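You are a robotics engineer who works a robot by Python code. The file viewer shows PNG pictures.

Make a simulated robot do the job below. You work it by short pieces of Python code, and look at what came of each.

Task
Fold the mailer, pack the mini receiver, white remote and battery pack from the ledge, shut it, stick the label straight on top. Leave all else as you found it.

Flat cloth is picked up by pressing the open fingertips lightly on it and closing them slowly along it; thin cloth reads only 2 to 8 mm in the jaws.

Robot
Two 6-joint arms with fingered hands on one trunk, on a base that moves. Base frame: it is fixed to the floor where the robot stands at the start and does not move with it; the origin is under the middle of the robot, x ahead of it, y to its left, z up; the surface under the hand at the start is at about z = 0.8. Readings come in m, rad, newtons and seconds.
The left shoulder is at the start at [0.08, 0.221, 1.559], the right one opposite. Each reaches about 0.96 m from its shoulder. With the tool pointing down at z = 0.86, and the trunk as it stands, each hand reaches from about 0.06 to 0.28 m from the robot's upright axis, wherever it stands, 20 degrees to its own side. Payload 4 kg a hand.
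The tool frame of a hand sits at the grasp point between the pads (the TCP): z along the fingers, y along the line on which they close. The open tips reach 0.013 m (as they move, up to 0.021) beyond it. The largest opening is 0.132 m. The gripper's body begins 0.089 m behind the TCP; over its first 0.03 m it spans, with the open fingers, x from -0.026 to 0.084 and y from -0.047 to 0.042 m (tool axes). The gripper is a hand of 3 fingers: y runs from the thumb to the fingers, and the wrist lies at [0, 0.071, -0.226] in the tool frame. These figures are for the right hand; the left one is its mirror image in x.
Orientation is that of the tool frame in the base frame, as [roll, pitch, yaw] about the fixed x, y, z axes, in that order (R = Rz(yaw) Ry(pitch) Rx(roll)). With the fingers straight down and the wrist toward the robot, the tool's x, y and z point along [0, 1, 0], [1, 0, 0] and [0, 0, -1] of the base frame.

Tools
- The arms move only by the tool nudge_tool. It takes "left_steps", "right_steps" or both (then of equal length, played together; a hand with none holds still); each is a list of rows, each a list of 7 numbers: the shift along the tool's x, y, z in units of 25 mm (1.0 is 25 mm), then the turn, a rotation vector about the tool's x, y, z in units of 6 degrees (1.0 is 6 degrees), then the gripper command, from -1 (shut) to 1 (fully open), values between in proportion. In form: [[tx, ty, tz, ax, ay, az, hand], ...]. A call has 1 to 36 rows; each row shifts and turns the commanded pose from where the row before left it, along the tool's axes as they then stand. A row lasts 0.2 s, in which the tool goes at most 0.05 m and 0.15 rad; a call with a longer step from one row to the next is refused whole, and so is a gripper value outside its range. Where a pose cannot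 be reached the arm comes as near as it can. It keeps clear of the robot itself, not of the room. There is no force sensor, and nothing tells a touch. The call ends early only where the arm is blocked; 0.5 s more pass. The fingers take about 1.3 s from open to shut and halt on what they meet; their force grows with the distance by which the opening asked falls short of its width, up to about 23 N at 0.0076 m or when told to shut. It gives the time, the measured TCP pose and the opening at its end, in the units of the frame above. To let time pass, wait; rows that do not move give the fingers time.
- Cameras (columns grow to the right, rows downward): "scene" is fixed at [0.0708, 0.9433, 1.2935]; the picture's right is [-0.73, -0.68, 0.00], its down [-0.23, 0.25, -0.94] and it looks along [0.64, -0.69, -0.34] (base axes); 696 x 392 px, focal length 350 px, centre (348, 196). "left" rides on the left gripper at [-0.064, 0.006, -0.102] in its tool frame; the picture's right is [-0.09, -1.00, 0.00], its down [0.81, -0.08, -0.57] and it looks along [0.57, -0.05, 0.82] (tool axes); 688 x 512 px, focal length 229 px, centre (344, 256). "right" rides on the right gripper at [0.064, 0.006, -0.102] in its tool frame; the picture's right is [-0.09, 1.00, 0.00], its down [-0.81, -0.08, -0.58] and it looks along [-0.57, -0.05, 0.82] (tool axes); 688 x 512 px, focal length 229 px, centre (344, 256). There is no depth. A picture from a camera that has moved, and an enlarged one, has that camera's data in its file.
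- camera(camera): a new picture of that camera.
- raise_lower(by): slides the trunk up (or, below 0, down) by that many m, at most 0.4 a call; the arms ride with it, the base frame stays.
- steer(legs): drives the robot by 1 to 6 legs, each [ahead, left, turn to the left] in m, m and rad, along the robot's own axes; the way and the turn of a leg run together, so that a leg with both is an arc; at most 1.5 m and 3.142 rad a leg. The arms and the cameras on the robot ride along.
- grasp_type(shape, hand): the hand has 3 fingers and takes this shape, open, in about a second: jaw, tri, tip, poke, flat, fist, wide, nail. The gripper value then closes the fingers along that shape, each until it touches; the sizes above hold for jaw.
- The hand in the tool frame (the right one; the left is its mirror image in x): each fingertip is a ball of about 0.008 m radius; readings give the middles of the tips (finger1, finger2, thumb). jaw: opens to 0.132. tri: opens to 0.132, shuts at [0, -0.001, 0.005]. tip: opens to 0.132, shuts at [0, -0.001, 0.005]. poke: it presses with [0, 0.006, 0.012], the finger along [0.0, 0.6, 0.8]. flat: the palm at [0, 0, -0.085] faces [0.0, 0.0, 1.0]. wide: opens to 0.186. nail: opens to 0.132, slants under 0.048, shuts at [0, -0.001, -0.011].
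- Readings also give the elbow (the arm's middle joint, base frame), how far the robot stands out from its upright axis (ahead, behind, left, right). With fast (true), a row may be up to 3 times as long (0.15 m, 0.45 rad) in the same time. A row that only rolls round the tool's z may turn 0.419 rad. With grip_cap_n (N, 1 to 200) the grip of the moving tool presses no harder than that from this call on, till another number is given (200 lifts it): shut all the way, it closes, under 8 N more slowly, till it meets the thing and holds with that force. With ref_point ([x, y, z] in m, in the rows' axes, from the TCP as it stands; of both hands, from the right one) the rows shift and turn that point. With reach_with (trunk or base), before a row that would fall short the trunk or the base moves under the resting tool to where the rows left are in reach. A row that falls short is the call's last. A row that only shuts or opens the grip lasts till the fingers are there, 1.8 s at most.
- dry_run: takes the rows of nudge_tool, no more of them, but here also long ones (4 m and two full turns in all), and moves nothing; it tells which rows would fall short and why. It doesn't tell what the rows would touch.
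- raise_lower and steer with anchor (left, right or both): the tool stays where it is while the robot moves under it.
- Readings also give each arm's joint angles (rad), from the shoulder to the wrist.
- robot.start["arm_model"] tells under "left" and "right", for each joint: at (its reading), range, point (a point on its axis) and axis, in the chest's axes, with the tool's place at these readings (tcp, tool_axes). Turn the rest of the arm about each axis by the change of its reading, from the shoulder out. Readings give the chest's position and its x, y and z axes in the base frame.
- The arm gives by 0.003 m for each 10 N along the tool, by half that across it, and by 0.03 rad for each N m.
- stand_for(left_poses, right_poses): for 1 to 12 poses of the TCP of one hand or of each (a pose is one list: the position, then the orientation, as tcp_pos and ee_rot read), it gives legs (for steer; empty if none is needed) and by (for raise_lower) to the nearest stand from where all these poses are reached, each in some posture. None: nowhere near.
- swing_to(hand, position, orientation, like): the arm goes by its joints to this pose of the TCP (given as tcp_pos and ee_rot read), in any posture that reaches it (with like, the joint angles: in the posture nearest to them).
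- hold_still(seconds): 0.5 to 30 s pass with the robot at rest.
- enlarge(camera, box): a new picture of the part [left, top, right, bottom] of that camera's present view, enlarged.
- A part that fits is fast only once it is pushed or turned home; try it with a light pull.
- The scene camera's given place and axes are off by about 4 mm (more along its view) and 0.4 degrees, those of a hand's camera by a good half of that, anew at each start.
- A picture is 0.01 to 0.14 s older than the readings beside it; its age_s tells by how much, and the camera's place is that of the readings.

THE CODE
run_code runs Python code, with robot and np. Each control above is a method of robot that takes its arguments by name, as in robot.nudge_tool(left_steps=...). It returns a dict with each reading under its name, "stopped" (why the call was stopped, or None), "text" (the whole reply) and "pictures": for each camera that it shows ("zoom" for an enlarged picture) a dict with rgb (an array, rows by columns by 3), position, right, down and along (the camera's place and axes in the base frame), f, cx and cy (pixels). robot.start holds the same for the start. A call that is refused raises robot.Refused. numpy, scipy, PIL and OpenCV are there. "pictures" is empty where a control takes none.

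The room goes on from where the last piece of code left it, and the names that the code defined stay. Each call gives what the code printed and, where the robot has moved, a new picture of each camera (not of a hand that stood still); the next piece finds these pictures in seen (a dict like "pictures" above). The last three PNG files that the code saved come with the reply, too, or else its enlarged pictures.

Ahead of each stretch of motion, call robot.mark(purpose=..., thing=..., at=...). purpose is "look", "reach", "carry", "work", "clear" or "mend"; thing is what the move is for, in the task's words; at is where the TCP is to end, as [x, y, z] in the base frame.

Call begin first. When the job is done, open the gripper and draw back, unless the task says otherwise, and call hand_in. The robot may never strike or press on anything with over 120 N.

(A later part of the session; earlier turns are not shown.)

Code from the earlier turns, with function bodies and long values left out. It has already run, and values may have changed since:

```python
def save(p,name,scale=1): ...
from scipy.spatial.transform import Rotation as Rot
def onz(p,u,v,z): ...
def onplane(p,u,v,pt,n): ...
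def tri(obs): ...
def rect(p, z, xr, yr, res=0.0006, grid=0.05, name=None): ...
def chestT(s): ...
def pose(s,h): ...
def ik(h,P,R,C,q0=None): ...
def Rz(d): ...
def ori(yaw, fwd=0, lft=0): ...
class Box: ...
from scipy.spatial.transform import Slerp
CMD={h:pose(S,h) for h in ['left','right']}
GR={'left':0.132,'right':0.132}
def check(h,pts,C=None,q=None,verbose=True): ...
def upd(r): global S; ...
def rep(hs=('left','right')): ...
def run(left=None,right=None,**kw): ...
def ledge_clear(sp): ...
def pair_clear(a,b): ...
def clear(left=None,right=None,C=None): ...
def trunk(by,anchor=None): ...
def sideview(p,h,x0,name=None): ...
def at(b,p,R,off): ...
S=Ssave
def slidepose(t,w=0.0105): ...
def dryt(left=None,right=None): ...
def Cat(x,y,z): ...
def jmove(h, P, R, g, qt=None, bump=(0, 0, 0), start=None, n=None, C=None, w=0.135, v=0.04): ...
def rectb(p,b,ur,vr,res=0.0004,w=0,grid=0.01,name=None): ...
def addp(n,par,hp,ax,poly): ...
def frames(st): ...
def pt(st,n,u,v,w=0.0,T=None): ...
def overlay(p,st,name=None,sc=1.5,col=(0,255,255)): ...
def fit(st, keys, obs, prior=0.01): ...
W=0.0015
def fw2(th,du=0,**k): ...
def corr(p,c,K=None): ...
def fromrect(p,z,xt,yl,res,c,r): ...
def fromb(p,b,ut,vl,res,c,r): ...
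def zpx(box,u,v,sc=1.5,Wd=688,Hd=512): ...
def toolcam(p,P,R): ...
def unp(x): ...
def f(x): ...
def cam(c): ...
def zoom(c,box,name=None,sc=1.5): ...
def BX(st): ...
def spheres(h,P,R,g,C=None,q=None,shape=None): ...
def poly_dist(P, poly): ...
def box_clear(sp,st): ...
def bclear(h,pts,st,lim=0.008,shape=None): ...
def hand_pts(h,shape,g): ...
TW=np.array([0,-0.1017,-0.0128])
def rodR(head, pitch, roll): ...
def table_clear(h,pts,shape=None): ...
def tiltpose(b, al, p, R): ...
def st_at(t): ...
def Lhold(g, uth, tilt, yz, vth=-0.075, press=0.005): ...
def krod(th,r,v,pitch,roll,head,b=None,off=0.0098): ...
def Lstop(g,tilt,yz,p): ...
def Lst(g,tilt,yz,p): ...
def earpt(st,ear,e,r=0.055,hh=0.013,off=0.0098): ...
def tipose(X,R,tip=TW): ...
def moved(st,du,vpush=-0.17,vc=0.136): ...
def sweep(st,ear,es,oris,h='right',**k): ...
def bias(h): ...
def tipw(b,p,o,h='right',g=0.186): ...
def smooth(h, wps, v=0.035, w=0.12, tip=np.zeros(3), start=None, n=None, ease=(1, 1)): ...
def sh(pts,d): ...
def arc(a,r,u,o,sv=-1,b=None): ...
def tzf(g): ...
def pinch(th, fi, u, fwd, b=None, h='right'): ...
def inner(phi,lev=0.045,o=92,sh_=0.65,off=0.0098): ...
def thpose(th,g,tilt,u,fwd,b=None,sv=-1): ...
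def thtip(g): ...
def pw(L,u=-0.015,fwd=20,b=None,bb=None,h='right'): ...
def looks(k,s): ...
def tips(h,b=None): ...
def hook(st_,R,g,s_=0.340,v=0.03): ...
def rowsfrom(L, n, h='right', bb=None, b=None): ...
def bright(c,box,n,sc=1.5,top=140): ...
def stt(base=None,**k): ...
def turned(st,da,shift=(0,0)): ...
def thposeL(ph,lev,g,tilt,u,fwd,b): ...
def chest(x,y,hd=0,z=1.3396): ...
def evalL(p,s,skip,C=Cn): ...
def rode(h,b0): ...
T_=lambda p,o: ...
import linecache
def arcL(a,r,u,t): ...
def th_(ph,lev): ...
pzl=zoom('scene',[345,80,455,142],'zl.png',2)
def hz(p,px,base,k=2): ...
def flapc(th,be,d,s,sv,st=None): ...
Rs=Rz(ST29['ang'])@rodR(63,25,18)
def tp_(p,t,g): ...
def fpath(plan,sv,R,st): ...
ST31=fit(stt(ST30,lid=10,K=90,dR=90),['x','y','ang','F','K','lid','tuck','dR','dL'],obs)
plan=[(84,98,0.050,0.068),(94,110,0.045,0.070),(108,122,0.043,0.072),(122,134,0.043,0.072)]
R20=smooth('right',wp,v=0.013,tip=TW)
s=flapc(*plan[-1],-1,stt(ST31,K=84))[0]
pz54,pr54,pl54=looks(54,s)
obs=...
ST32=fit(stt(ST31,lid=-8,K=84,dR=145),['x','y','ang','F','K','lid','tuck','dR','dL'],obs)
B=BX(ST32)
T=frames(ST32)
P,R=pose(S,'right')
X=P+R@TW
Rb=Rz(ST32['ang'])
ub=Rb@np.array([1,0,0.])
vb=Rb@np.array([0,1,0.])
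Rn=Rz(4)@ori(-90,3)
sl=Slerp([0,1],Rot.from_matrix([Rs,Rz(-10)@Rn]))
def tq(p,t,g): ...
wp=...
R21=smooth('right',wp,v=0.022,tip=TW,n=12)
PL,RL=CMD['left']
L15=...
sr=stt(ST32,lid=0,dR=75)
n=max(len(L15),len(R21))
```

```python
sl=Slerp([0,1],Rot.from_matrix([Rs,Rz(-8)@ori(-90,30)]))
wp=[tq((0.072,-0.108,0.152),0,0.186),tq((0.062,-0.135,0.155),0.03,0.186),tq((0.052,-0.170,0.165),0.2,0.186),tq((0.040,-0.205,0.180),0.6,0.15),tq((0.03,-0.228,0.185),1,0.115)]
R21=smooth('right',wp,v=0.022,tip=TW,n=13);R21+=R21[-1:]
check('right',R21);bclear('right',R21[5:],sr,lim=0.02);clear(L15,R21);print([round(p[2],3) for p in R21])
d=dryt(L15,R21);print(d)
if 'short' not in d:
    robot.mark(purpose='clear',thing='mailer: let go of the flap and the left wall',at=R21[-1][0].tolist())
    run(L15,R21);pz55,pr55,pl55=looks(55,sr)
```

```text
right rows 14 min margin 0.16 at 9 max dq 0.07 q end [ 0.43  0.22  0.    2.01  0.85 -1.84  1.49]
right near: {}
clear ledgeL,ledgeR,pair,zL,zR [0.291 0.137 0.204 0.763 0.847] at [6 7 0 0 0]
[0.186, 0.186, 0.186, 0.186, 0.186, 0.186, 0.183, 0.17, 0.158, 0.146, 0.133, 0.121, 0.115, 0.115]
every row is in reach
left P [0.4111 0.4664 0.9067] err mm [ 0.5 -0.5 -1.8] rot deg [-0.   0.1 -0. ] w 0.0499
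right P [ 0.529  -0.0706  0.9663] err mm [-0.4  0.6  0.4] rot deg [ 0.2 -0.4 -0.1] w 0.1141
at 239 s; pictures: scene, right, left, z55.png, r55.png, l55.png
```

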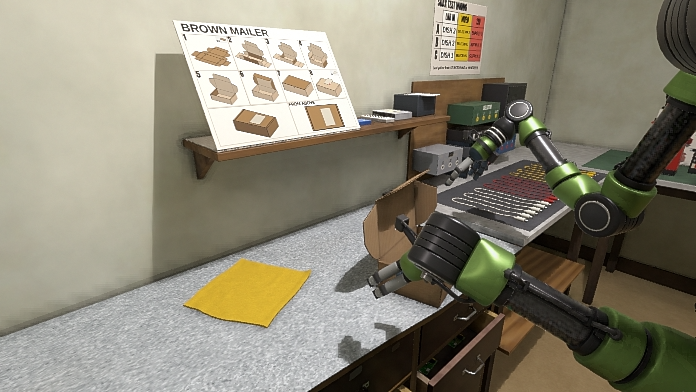

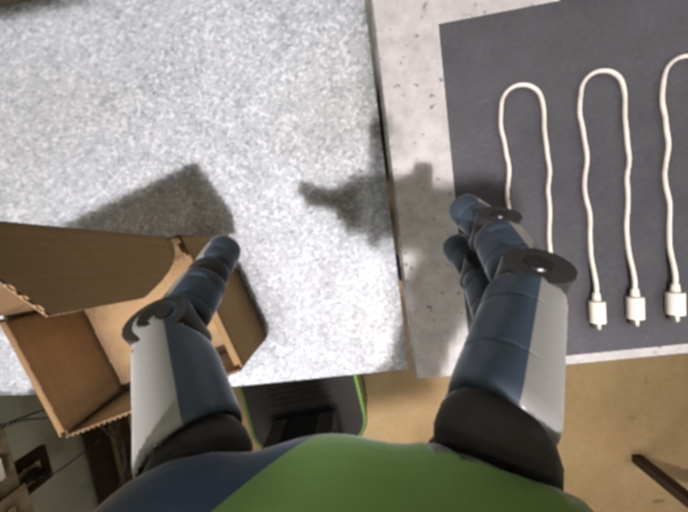

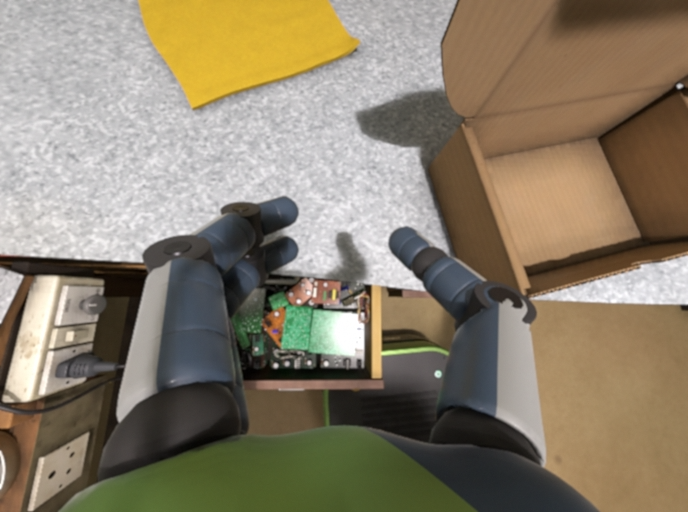

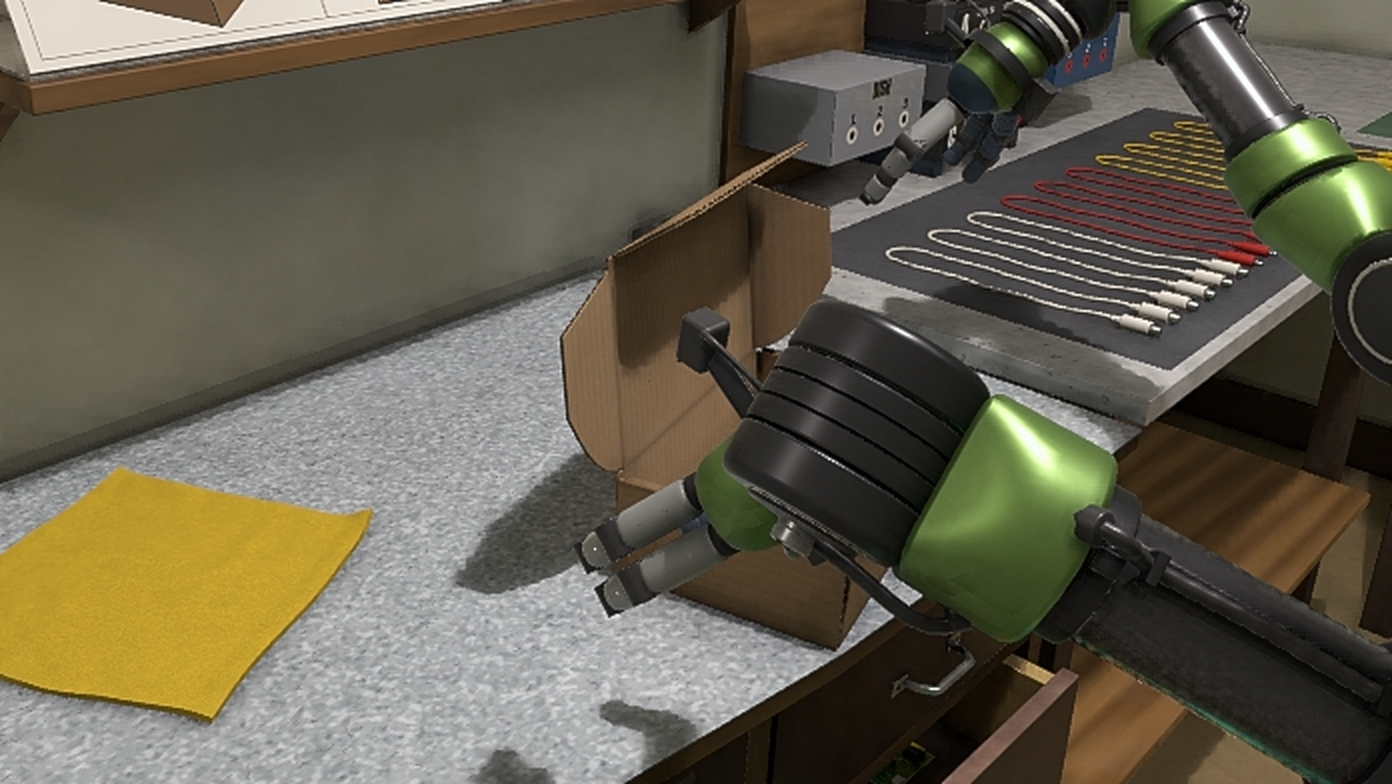

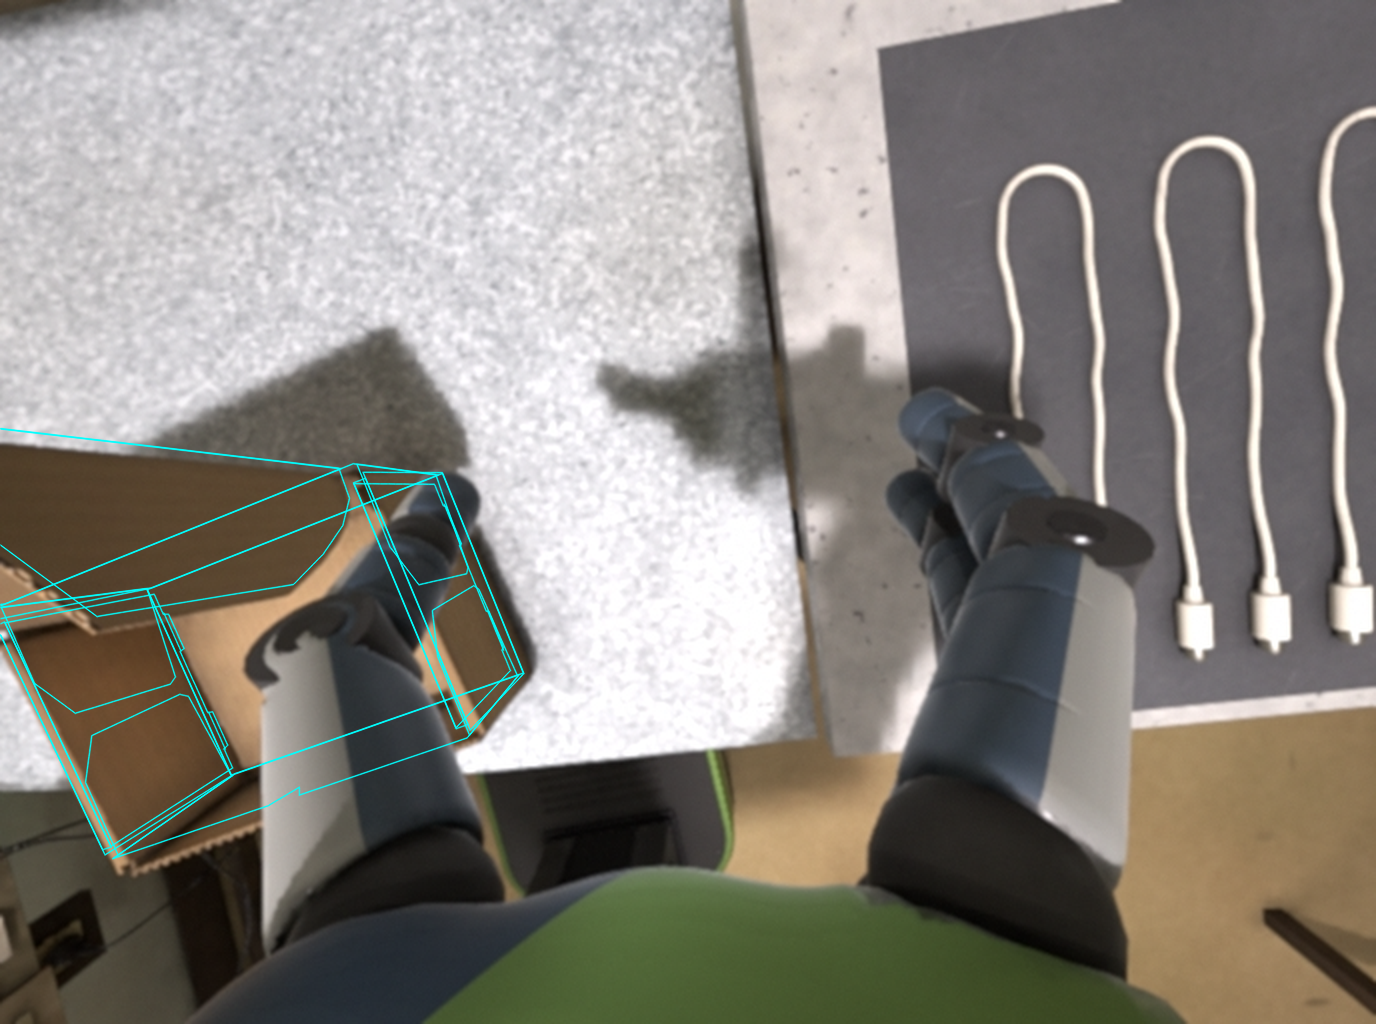

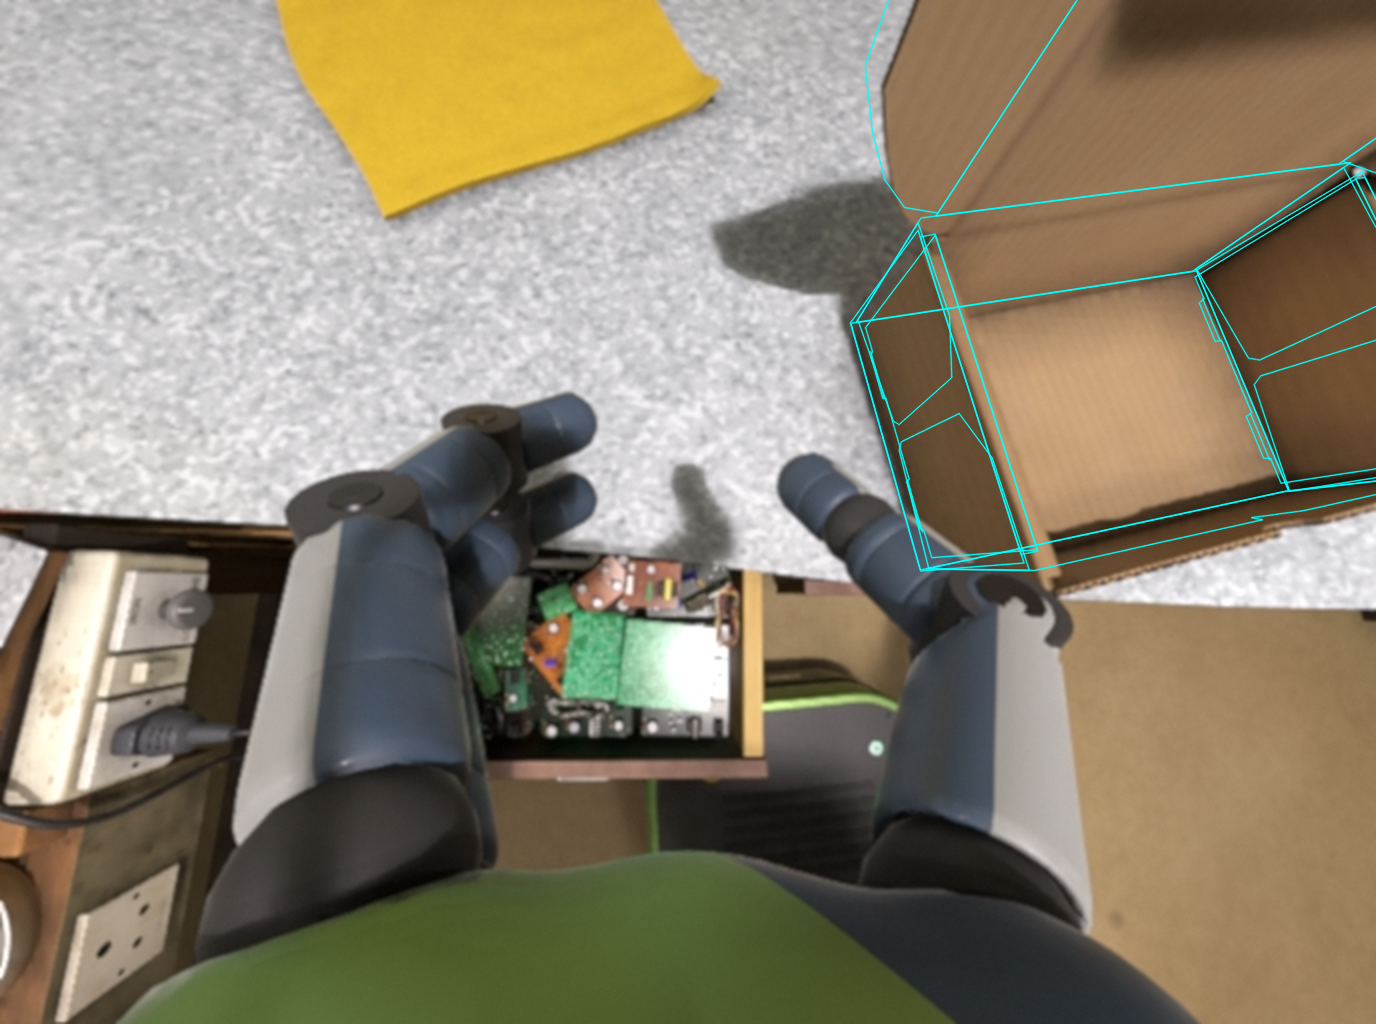

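```python
obs=[(pz55,2,'oL',(-0.077,0.123,-W),(836,650)),(pz55,2,'oL',(0.077,0.196,-W),(617,476)),(pz55,2,'lid',(0.298,0.109,0),(610,258)),(pz55,2,'dR',(0.27,-0.1765,0),(829,209)),(pz55,2,'lid',(0.298,-0.109,W),(750,186)),
(pz55,2,'dL',(0.27,0.1765,0),(562,341)),(pz55,2,'dL',(0.213,0.1765,0),(568,418)),(pz55,2,'tuck',((0.365,0.09,0),(0.365,-0.09,0)),(760,168)),
(pr55,2,'oR',(-0.077,-0.123,-W),(532,668)),(pr55,2,'dR',((0.213,-0.1765,0),(0.27,-0.1765,0)),(95,632)),(pr55,2,'dR',((0.16,-0.112,-W),(0.29,-0.112,-W)),(0,444)),(pr55,2,'oR',(-0.077,-0.196,-W),(482,736)),(pr55,2,'F',(-0.1495,0.1195,0),(121,872)),(pr55,2,'oR',(0.077,-0.196,0),(360,475)),
(pl55,2,'K',((0.1495,0.1,W),(0.1495,-0.1,W)),(1150,205)),(pl55,2,'oL',(0.077,0.196,0),(924,250)),(pl55,2,'base',(0.075,-0.1145,W),(1197,275)),(pl55,2,'oL',(0.077,0.123,-W),(861,335)),(pl55,2,'oL',(-0.077,0.196,0),(1052,585)),(pl55,2,'F',((-0.1495,0.1,0),(-0.1495,-0.1,0)),(1200,556))]
ST33=fit(sr,['x','y','ang','F','K','lid','tuck','dR','dL'],obs);B=BX(ST33);overlay(pl55,ST33,'o1.png',2)
print([B.inv(pt(ST33,'tuck',0.365,v)).round(3) for v in (0.09,-0.09)],B.inv(pt(ST33,'lid',0.298,0)).round(3))
za=bright('left',[580,70,688,250],'za.png',1.5,top=140)
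```

```text
{'x': 0.4747, 'y': 0.2113, 'ang': 9.6, 'F': 86.8, 'K': 86.0, 'lid': -1.1, 'tuck': 56.5, 'dR': 75.4, 'dL': 1.4} res mm [2.2 2.3 1.8 3.4 7.4 1.9 3.  0.  3.9 0.4 1.6 3.4 2.7 2.8 0.3 1.1 2.2 3.9 2.1 1.3]
[array([0.042, 0.09 , 0.261]), array([ 0.042, -0.09 ,  0.261])] [0.095 0.    0.219]
at 239 s; pictures: o1.png, za.png
```

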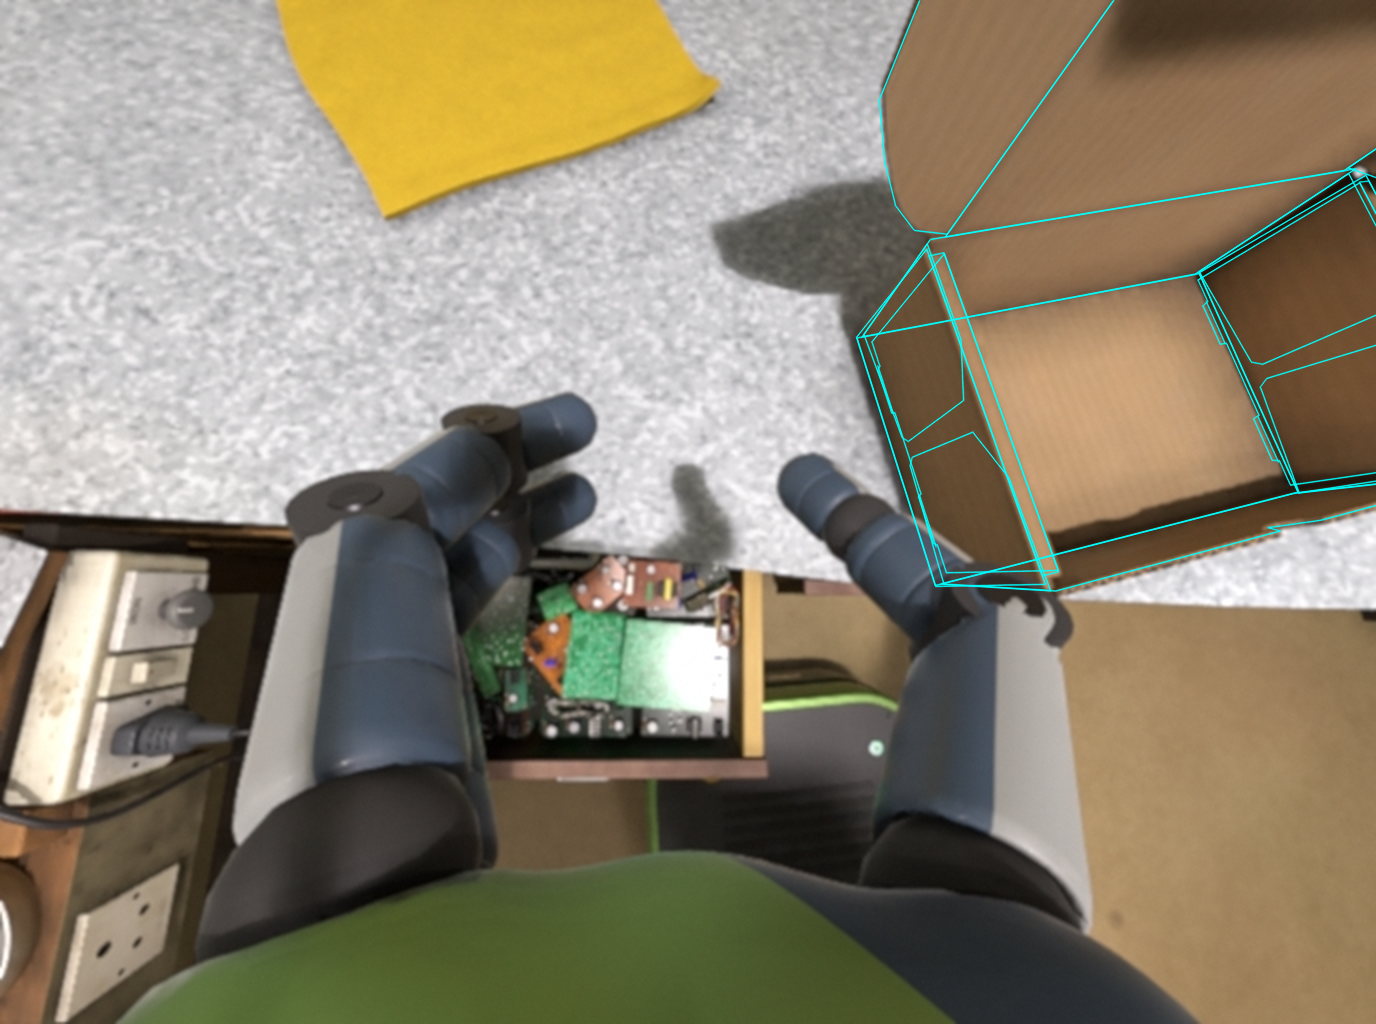

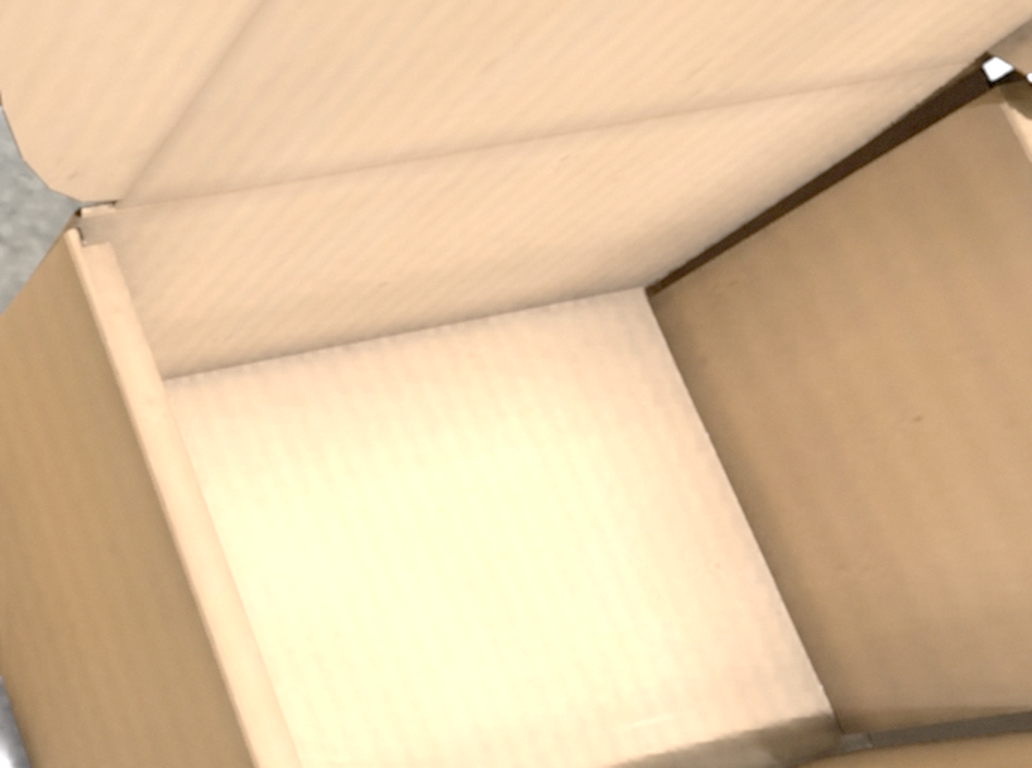

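```python
za=bright('left',[570,125,688,250],'za.png',1.5,top=110);zb=bright('right',[20,290,150,400],'zb.png',1.5,top=140);zc=bright('right',[150,220,280,390],'zc.png',1.5,top=160)
```

```text
at 239 s; pictures: za.png, zb.png, zc.png
```

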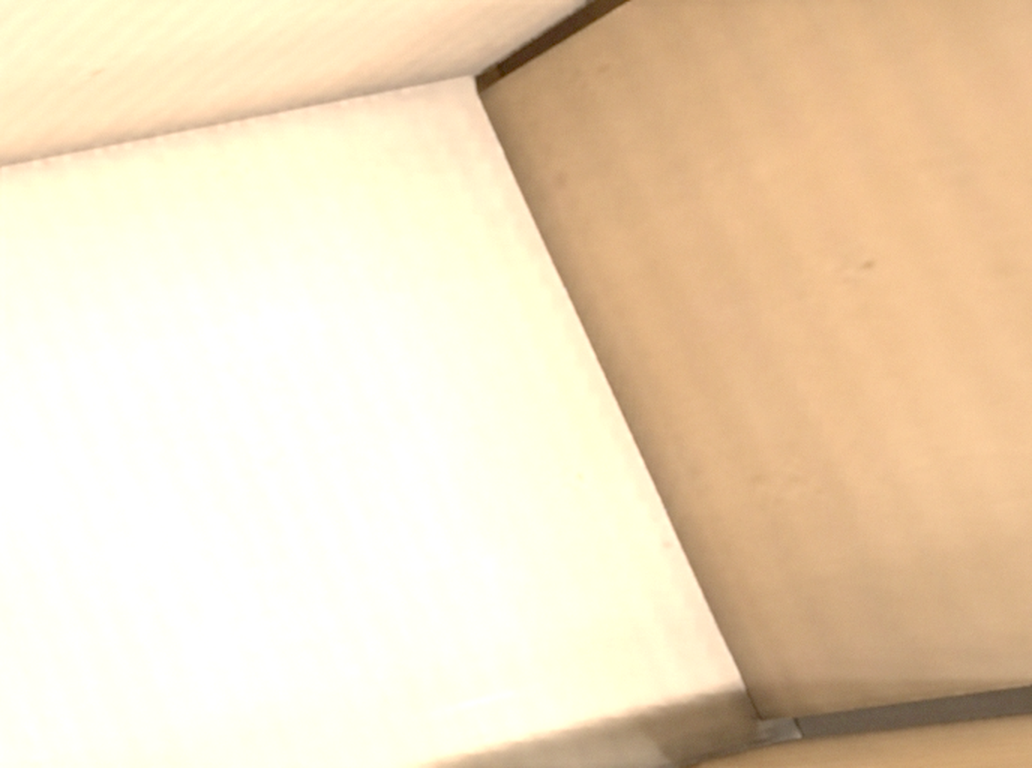

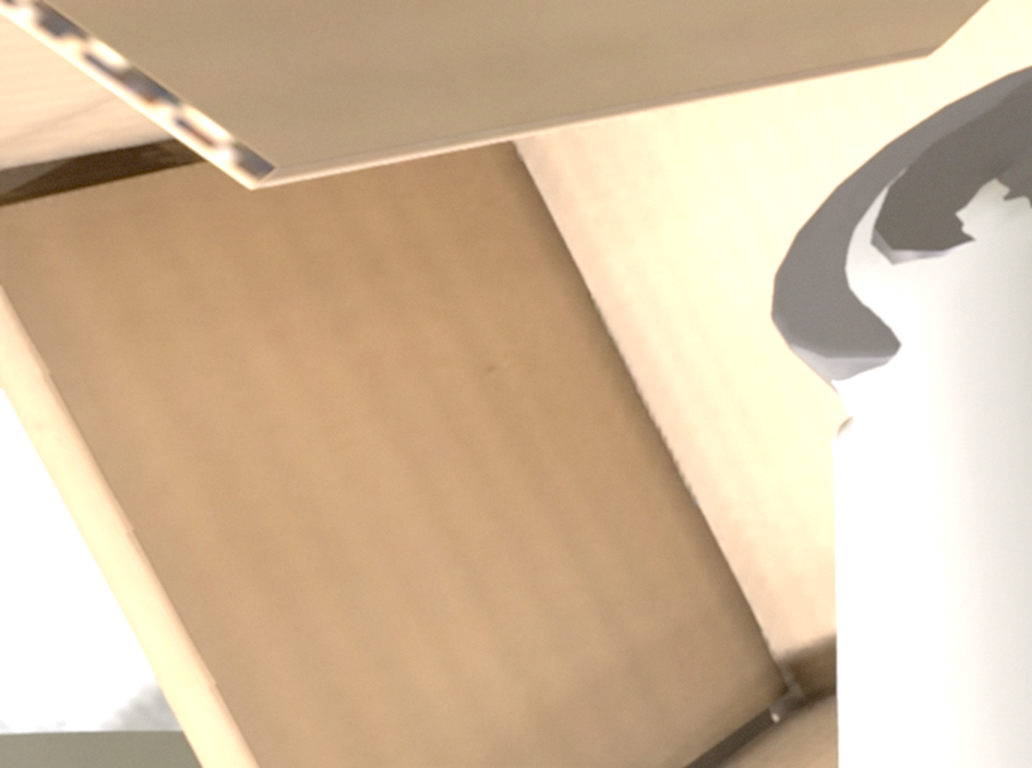

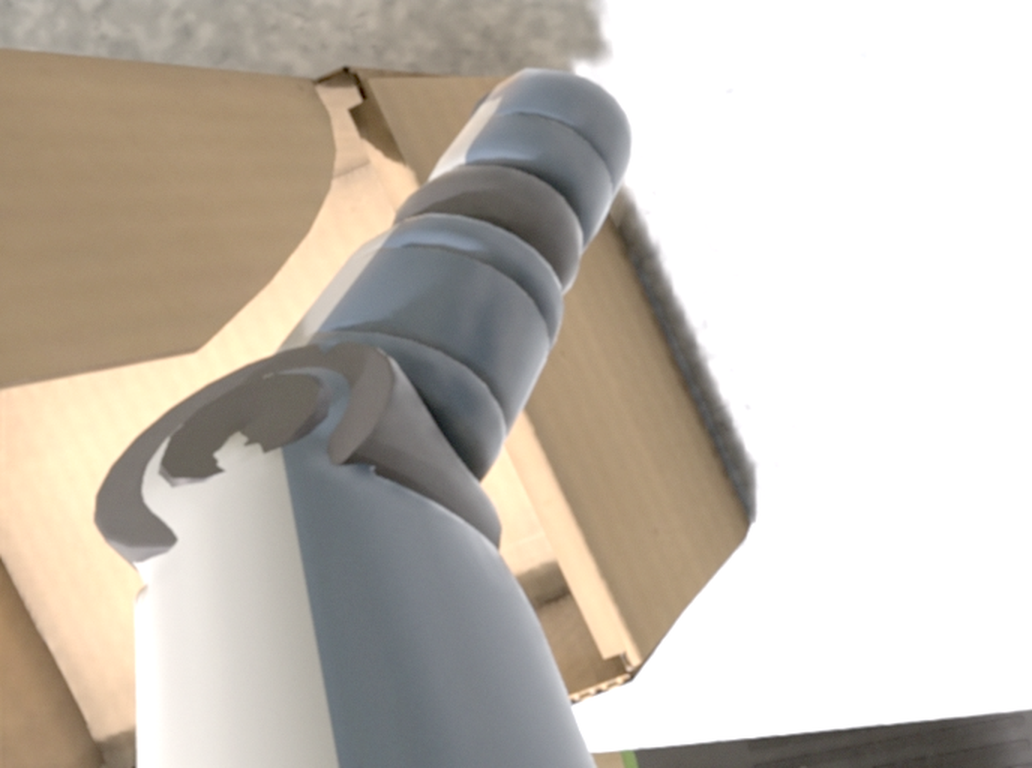

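```python
robot.mark(purpose='reach',thing='mini receiver on the ledge',at=[0.65,-0.085,1.166])
trunk(0.20)
b0=np.array(S['robot x, y, heading']);tgt=np.array([0.03,0.15,np.radians(10)])
da=tgt[2]-b0[2];dxy=Rz(-np.degrees(b0[2]+da/2))[:2,:2]@(tgt[:2]-b0[:2])*(da/2)/np.sin(da/2);print(dxy,da)
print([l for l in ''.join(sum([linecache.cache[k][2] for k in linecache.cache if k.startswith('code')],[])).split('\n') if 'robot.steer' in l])
```

```text
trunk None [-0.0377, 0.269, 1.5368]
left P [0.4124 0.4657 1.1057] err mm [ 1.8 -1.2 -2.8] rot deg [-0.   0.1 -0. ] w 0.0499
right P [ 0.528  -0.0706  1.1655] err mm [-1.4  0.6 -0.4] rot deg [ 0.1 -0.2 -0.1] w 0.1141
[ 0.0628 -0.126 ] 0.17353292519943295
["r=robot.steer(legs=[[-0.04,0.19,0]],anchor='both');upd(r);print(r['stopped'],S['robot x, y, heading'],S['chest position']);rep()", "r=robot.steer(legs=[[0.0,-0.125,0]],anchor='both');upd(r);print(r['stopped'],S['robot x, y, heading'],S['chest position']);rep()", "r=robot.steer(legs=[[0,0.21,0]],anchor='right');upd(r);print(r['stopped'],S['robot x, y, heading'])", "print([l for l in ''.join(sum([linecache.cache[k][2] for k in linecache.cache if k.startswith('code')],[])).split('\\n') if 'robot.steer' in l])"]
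at 242 s; pictures: scene, right, left
```

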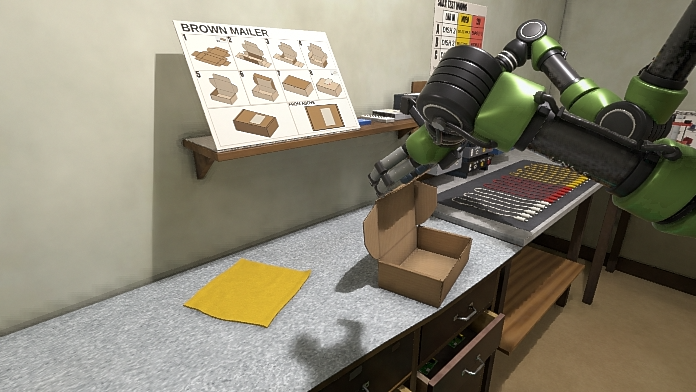

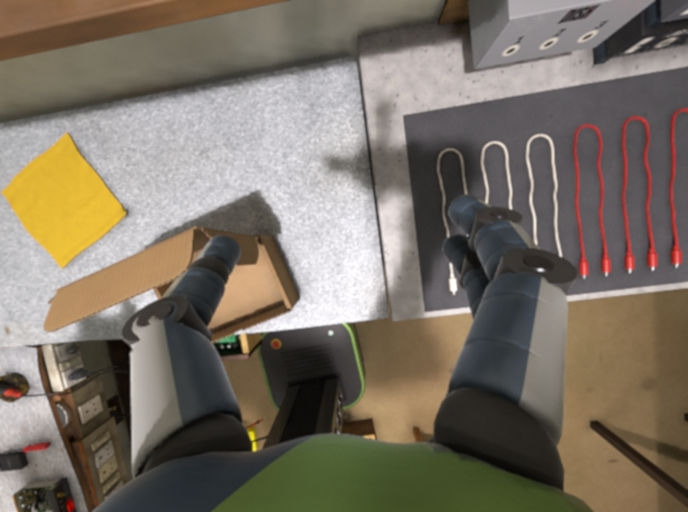

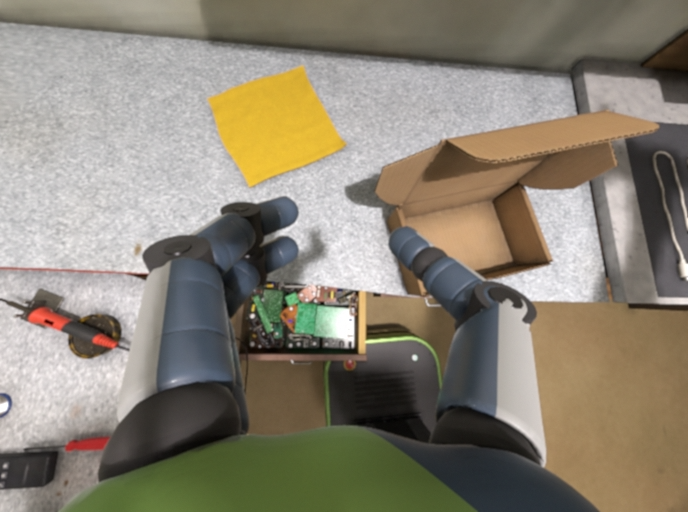

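```python
r=robot.steer(legs=[[float(dxy[0]),float(dxy[1]),float(da)]]);upd(r);print(r['stopped'],S['robot x, y, heading'],S['chest position'])
rode('left',b0);rode('right',b0);rep()
pr56=cam('right');save(pr56,'r56.png',2)
```

```text
None [0.0312, 0.1507, 0.171] [0.0352, 0.1513, 1.5371]
left P [0.4438 0.4211 1.1067] err mm [-1.6 -0.5 -1.8] rot deg [-0.   0.   0.2] w 0.0499
right P [ 0.6501 -0.0869  1.1654] err mm [-3.4  1.7 -0.5] rot deg [ 0.1 -0.2  0.2] w 0.1141
at 244 s; pictures: scene, right, left, r56.png
```

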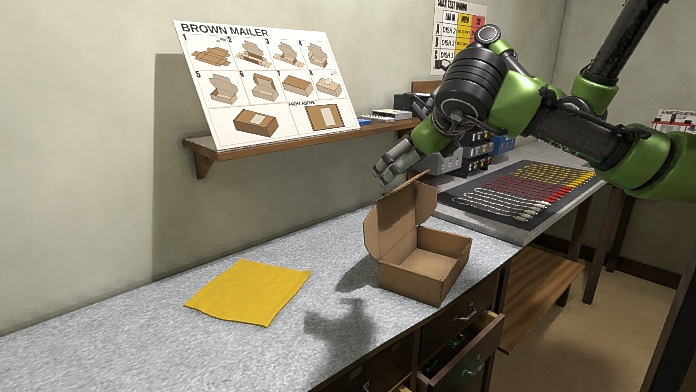

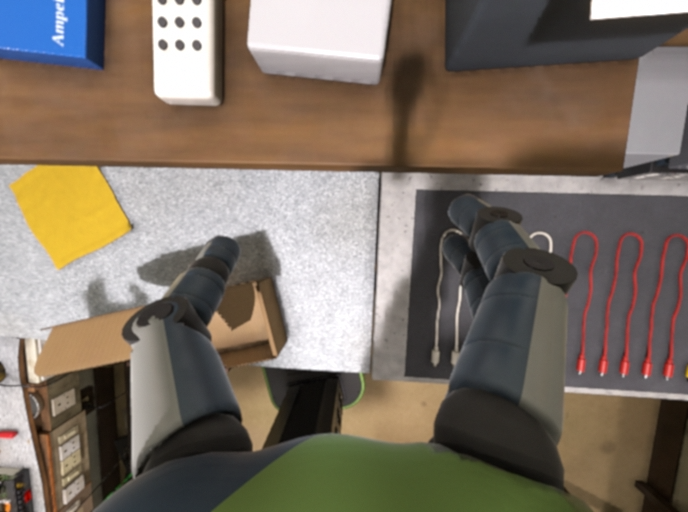

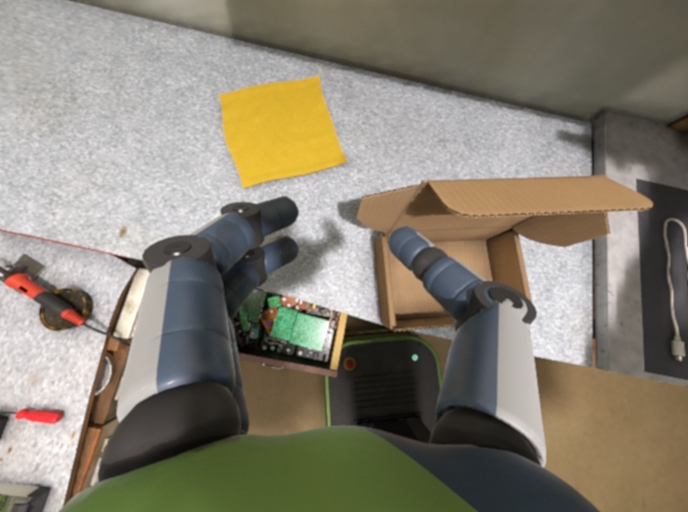

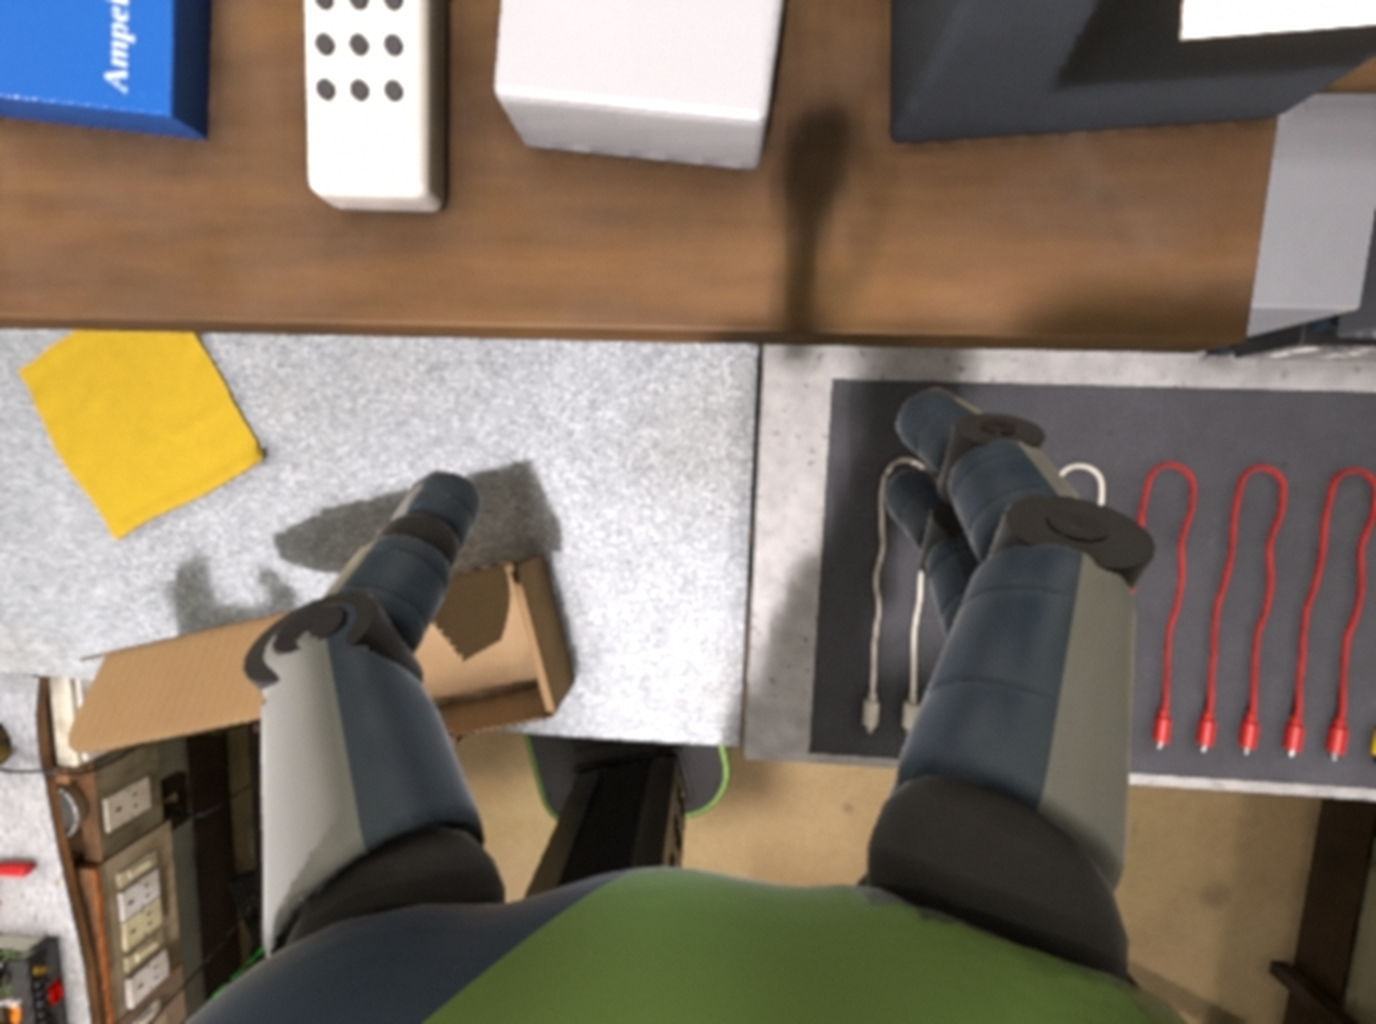

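```python
def T2(n,*o):
    X,e=tri([(p,u/2,v/2) for p,u,v in o]);print(n,X.round(4),np.round(np.array(e)*1000,1));return X
T2('bat FR top',(pzl,330,513),(pr56,171,117));T2('bat FR bot',(pzl,330,560),(pr56,207,139))
T2('rem FL top',(pzl,524,492),(pr56,309,194));T2('rem FR top',(pzl,626,483),(pr56,432,197));T2('rem FR bot',(pzl,627,528),(pr56,443,212))
T2('rec FL top',(pzl,636,428),(pr56,496,90));T2('rec FL bot',(pzl,636,510),(pr56,526,148));T2('rec FR top',(pzl,846,402),(pr56,766,112));T2('rec FR bot',(pzl,845,489),(pr56,757,169))
T2('blk FL bot',(pzl,920,472),(pr56,893,141));T2('lab FL',(pzl,1078,203),(pr56,1181,40))
T2('rem btn',(pzl,467,479),(pr56,326,89));T2('rem btn',(pzl,526,470),(pr56,393,90))
```

```text
bat FR top [0.782  0.0761 1.1372] [0.4 0.4]
bat FR bot [0.7824 0.076  1.126 ] [0.9 0.9]
rem FL top [0.7545 0.0315 1.1392] [0.9 0.9]
rem FR top [ 0.7515 -0.0083  1.1376] [1.1 1.1]
rem FR bot [ 0.7511 -0.0069  1.1273] [0.4 0.4]
rec FL top [ 0.7712 -0.0375  1.1483] [0.4 0.4]
rec FL bot [ 0.7698 -0.0373  1.1269] [0.2 0.2]
rec FR top [ 0.7571 -0.115   1.1493] [0.7 0.7]
rec FR bot [ 0.7562 -0.1148  1.126 ] [1.1 1.1]
blk FL bot [ 0.7608 -0.1591  1.126 ] [1.5 1.5]
lab FL [ 0.7262 -0.1781  1.1994] [0.5 0.5]
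rem btn [0.7829 0.02   1.1401] [0.7 0.7]
rem btn [ 0.7804 -0.0018  1.1404] [0.6 0.6]
at 244 s; pictures: none, as the robot has not moved
```

```python
ZL=1.1262
for n,px,z in [('rem BL',(197,453),1.1385),('rec BL',(349,386),1.149),('rec BR',(552,365),1.149),('bat BR',(205,490),1.1373),('blk BL',(620,185),1.199),('blk FL',(930,195),1.199),('lab BL',(738,179),1.1994),('lab FR',(1219,186),1.1994),('lab BR',(880,164),1.1994)]:
    print(n,onz(pzl,px[0]/2,px[1]/2,z).round(4))
print('bat front',onz(pr56,0,94/2,1.1373).round(4),'bat side',onz(pr56,175/2,0,1.1373).round(4))
print('rem sides',onz(pr56,304/2,0,1.137).round(4),onz(pr56,308/2,170/2,1.137).round(4),onz(pr56,449/2,0,1.128).round(4))
print('rec sides',onz(pr56,500/2,0,1.148).round(4),onz(pr56,783/2,0,1.148).round(4))
print('blk side',onz(pr56,891/2,0,ZL).round(4),onz(pr56,1280/2,117/2,ZL).round(4),'lab',onz(pr56,1183/2,0,1.1994).round(4),onz(pr56,1376/2,28/2,1.1994).round(4))
print('ledge front',onz(pr56,0,316/2,ZL).round(4),onz(pr56,1245/2,335/2,ZL).round(4))
im=rect(pr56,1.138,(0.68,0.88),(-0.3,0.2),res=0.0004,grid=0.02,name='t.png')
for g in (0.06,0.085,0.09,0.1):
    A=hand_pts('right','wide',g);print(g,A[[7,9,11,12,25,27,29,30]][:,1:].round(4).tolist())
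```

```text
rem BL [0.8769 0.0172 1.1385]
rec BL [ 0.8871 -0.0603  1.149 ]
rec BR [ 0.8755 -0.1407  1.149 ]
bat BR [0.832  0.0657 1.1373]
blk BL [ 0.8712 -0.1656  1.199 ]
blk FL [ 0.7767 -0.1841  1.199 ]
lab BL [ 0.8546 -0.2021  1.1994]
lab FR [ 0.727  -0.2584  1.1994]
lab BR [ 0.858  -0.2842  1.1994]
bat front [0.7949 0.1357 1.1373] bat side [0.8171 0.07   1.1373]
rem sides [0.813  0.0271 1.137 ] [0.7624 0.032  1.137 ] [ 0.8173 -0.0154  1.128 ]
rec sides [ 0.7958 -0.0404  1.148 ] [ 0.7876 -0.1206  1.148 ]
blk side [ 0.8045 -0.1585  1.1262] [ 0.759  -0.2763  1.1262] lab [ 0.733  -0.1781  1.1994] [ 0.7256 -0.2087  1.1994]
ledge front [0.729  0.1669 1.1262] [ 0.6933 -0.269   1.1262]
0.06 [[0.0385, 0.005, 0.008], [0.0476, -0.0123, 0.0095], [0.0568, -0.044, 0.0115], [0.0473, -0.0598, 0.0105], [-0.0385, 0.005, 0.008], [-0.0476, -0.0123, 0.0095], [-0.0584, -0.0403, 0.0115], [-0.0483, -0.0573, 0.0105]]
0.085 [[0.051, 0.005, 0.008], [0.0586, -0.013, 0.0095], [0.0598, -0.0459, 0.0115], [0.0493, -0.0611, 0.0105], [-0.051, 0.005, 0.008], [-0.0586, -0.013, 0.0095], [-0.0622, -0.0427, 0.0115], [-0.0509, -0.059, 0.0105]]
0.09 [[0.0535, 0.005, 0.008], [0.0598, -0.0134, 0.0095], [0.0606, -0.0464, 0.0115], [0.0498, -0.0615, 0.0105], [-0.0535, 0.005, 0.008], [-0.0598, -0.0134, 0.0095], [-0.063, -0.0433, 0.0115], [-0.0515, -0.0594, 0.0105]]
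0.1 [[0.0585, 0.005, 0.008], [0.0622, -0.0142, 0.0095], [0.0615, -0.0471, 0.0115], [0.0505, -0.0619, 0.0105], [-0.0585, 0.005, 0.008], [-0.0622, -0.0142, 0.0095], [-0.0641, -0.0441, 0.0115], [-0.0522, -0.0599, 0.0105]]
at 244 s; pictures: t.png
```

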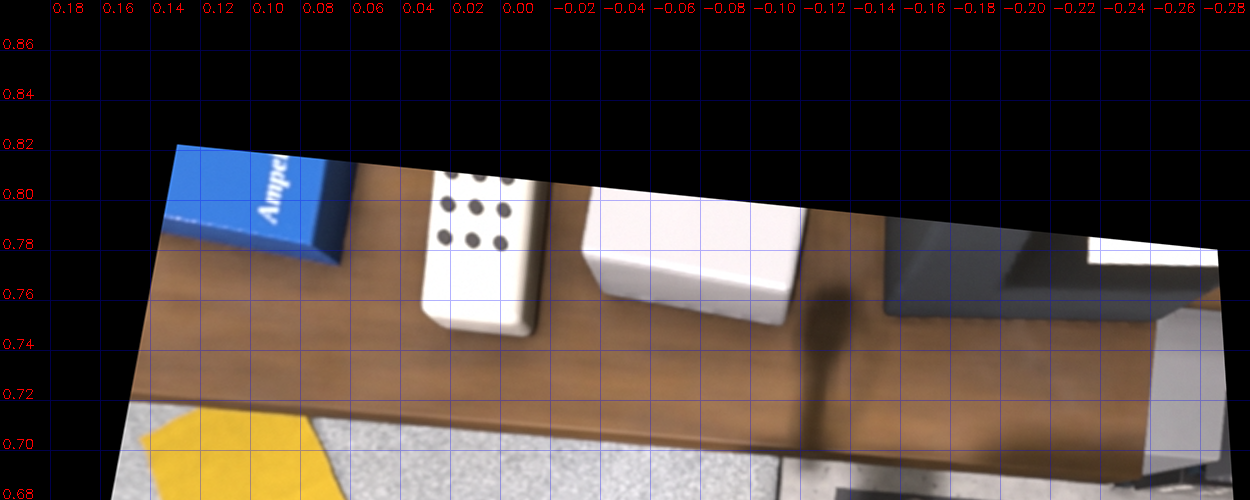

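```python
P,R=pose(S,'right')
for n,px,xx in [('f pip out',(1153,550),0.021),('f dip out',(1044,435),0.020),('f tip in',(896,425),0.012),('t pip out',(246,665),0.009),('t tip in',(480,505),0.0)]:
    X=onplane(pr56,px[0]/2,px[1]/2,P+R@[xx,0,0],R[:,0]);print(n,(R.T@(X-P)).round(4))
print(S['right_fingertips'],hand_pts('right','wide',0.114)[[9,11,29]].round(4))
hd=-10.5;ax=Rz(hd)@np.array([1,0,0.]);Fc=np.array([0.7641,-0.0763,ZL])
Rg=Rz(hd)@ori(-90,8);G=Fc+0.036*ax+[0,0,0.0125]
Pg=G-Rg@[0,0,0.0045]
for dz in (0,0.02,0.045): print(dz,ik('right',Pg+[0,0,dz],Rg,chestT(S),np.array(S['right_joint angles'])))
Pp=Pg+[-0.004,0.004,0.042]
R22=smooth('right',[(np.array([0.71,-0.075,1.182]),Rz(-4)@ori(-90,20),0.100),(Pp,Rg,0.093)],v=0.03)
check('right',R22);print([round(p[2],3) for p in R22],dryt(None,R22))
```

```text
f pip out [ 0.021   0.0681 -0.0534]
f dip out [ 0.02    0.0766 -0.0164]
f tip in [0.012  0.0578 0.0104]
t pip out [ 0.009  -0.074  -0.0533]
t tip in [ 0.     -0.0592  0.007 ]
[[0.012, 0.0655, 0.0051], [-0.0116, 0.0658, 0.0049], [-0.0008, -0.0663, 0.0036]] [[ 0.012   0.0653 -0.0145  0.0095]
 [ 0.012   0.0617 -0.0473  0.0115]
 [ 0.     -0.0646 -0.0445  0.0115]]
0 (array([ 0.3262,  0.7378,  0.    ,  1.1757,  0.7007, -1.7094,  1.7269]), np.float64(0.29775492545610227))
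0.02 (array([ 0.3261,  0.7541,  0.    ,  1.2056,  0.7054, -1.7446,  1.7572]), np.float64(0.26250576995213293))
0.045 (array([ 0.3261,  0.778 ,  0.    ,  1.2371,  0.7125, -1.7866,  1.7939]), np.float64(0.22051862216134444))
right rows 6 min margin 0.14 at 1 max dq 0.19 q end [ 0.32  0.76  0.    1.26  0.71 -1.79  1.8 ]
[0.111, 0.104, 0.099, 0.097, 0.094, 0.093] every row is in reach
at 244 s; pictures: scene
```

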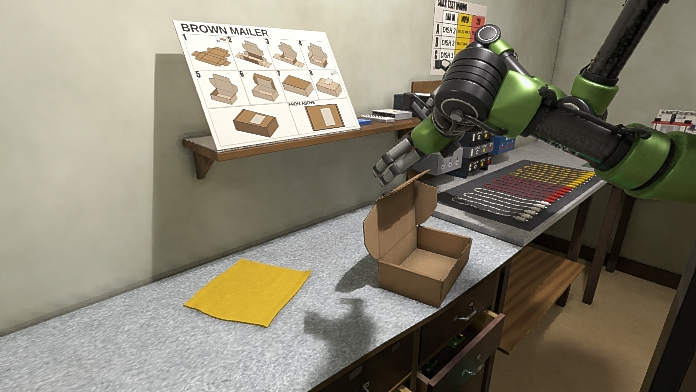

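```python
def qg(h,pts,g0=None):
    g0=GR[h] if g0 is None else g0;ge=pts[-1][2];out=[]
    for i,(P,R,g) in enumerate(pts):
        if abs(g-g0)>=0.004: g0=ge if abs(ge-g)<0.004 else g
        out.append((P,R,g0))
    return out
R22=qg('right',R22);print([round(p[2],3) for p in R22])
robot.mark(purpose='reach',thing='mini receiver',at=Pg.tolist())
run(None,R22)
pr57=cam('right');save(pr57,'r57.png',2);im=rect(pr57,1.149,(0.70,0.92),(-0.28,0.2),res=0.0004,grid=0.02,name='t.png')
```

```text
[0.115, 0.104, 0.099, 0.099, 0.093, 0.093]
right P [ 0.7906 -0.0766  1.1853] err mm [-4.3  2.1  0.1] rot deg [ 0.2 -0.2  0. ] w 0.0944
at 246 s; pictures: scene, right, r57.png, t.png
```

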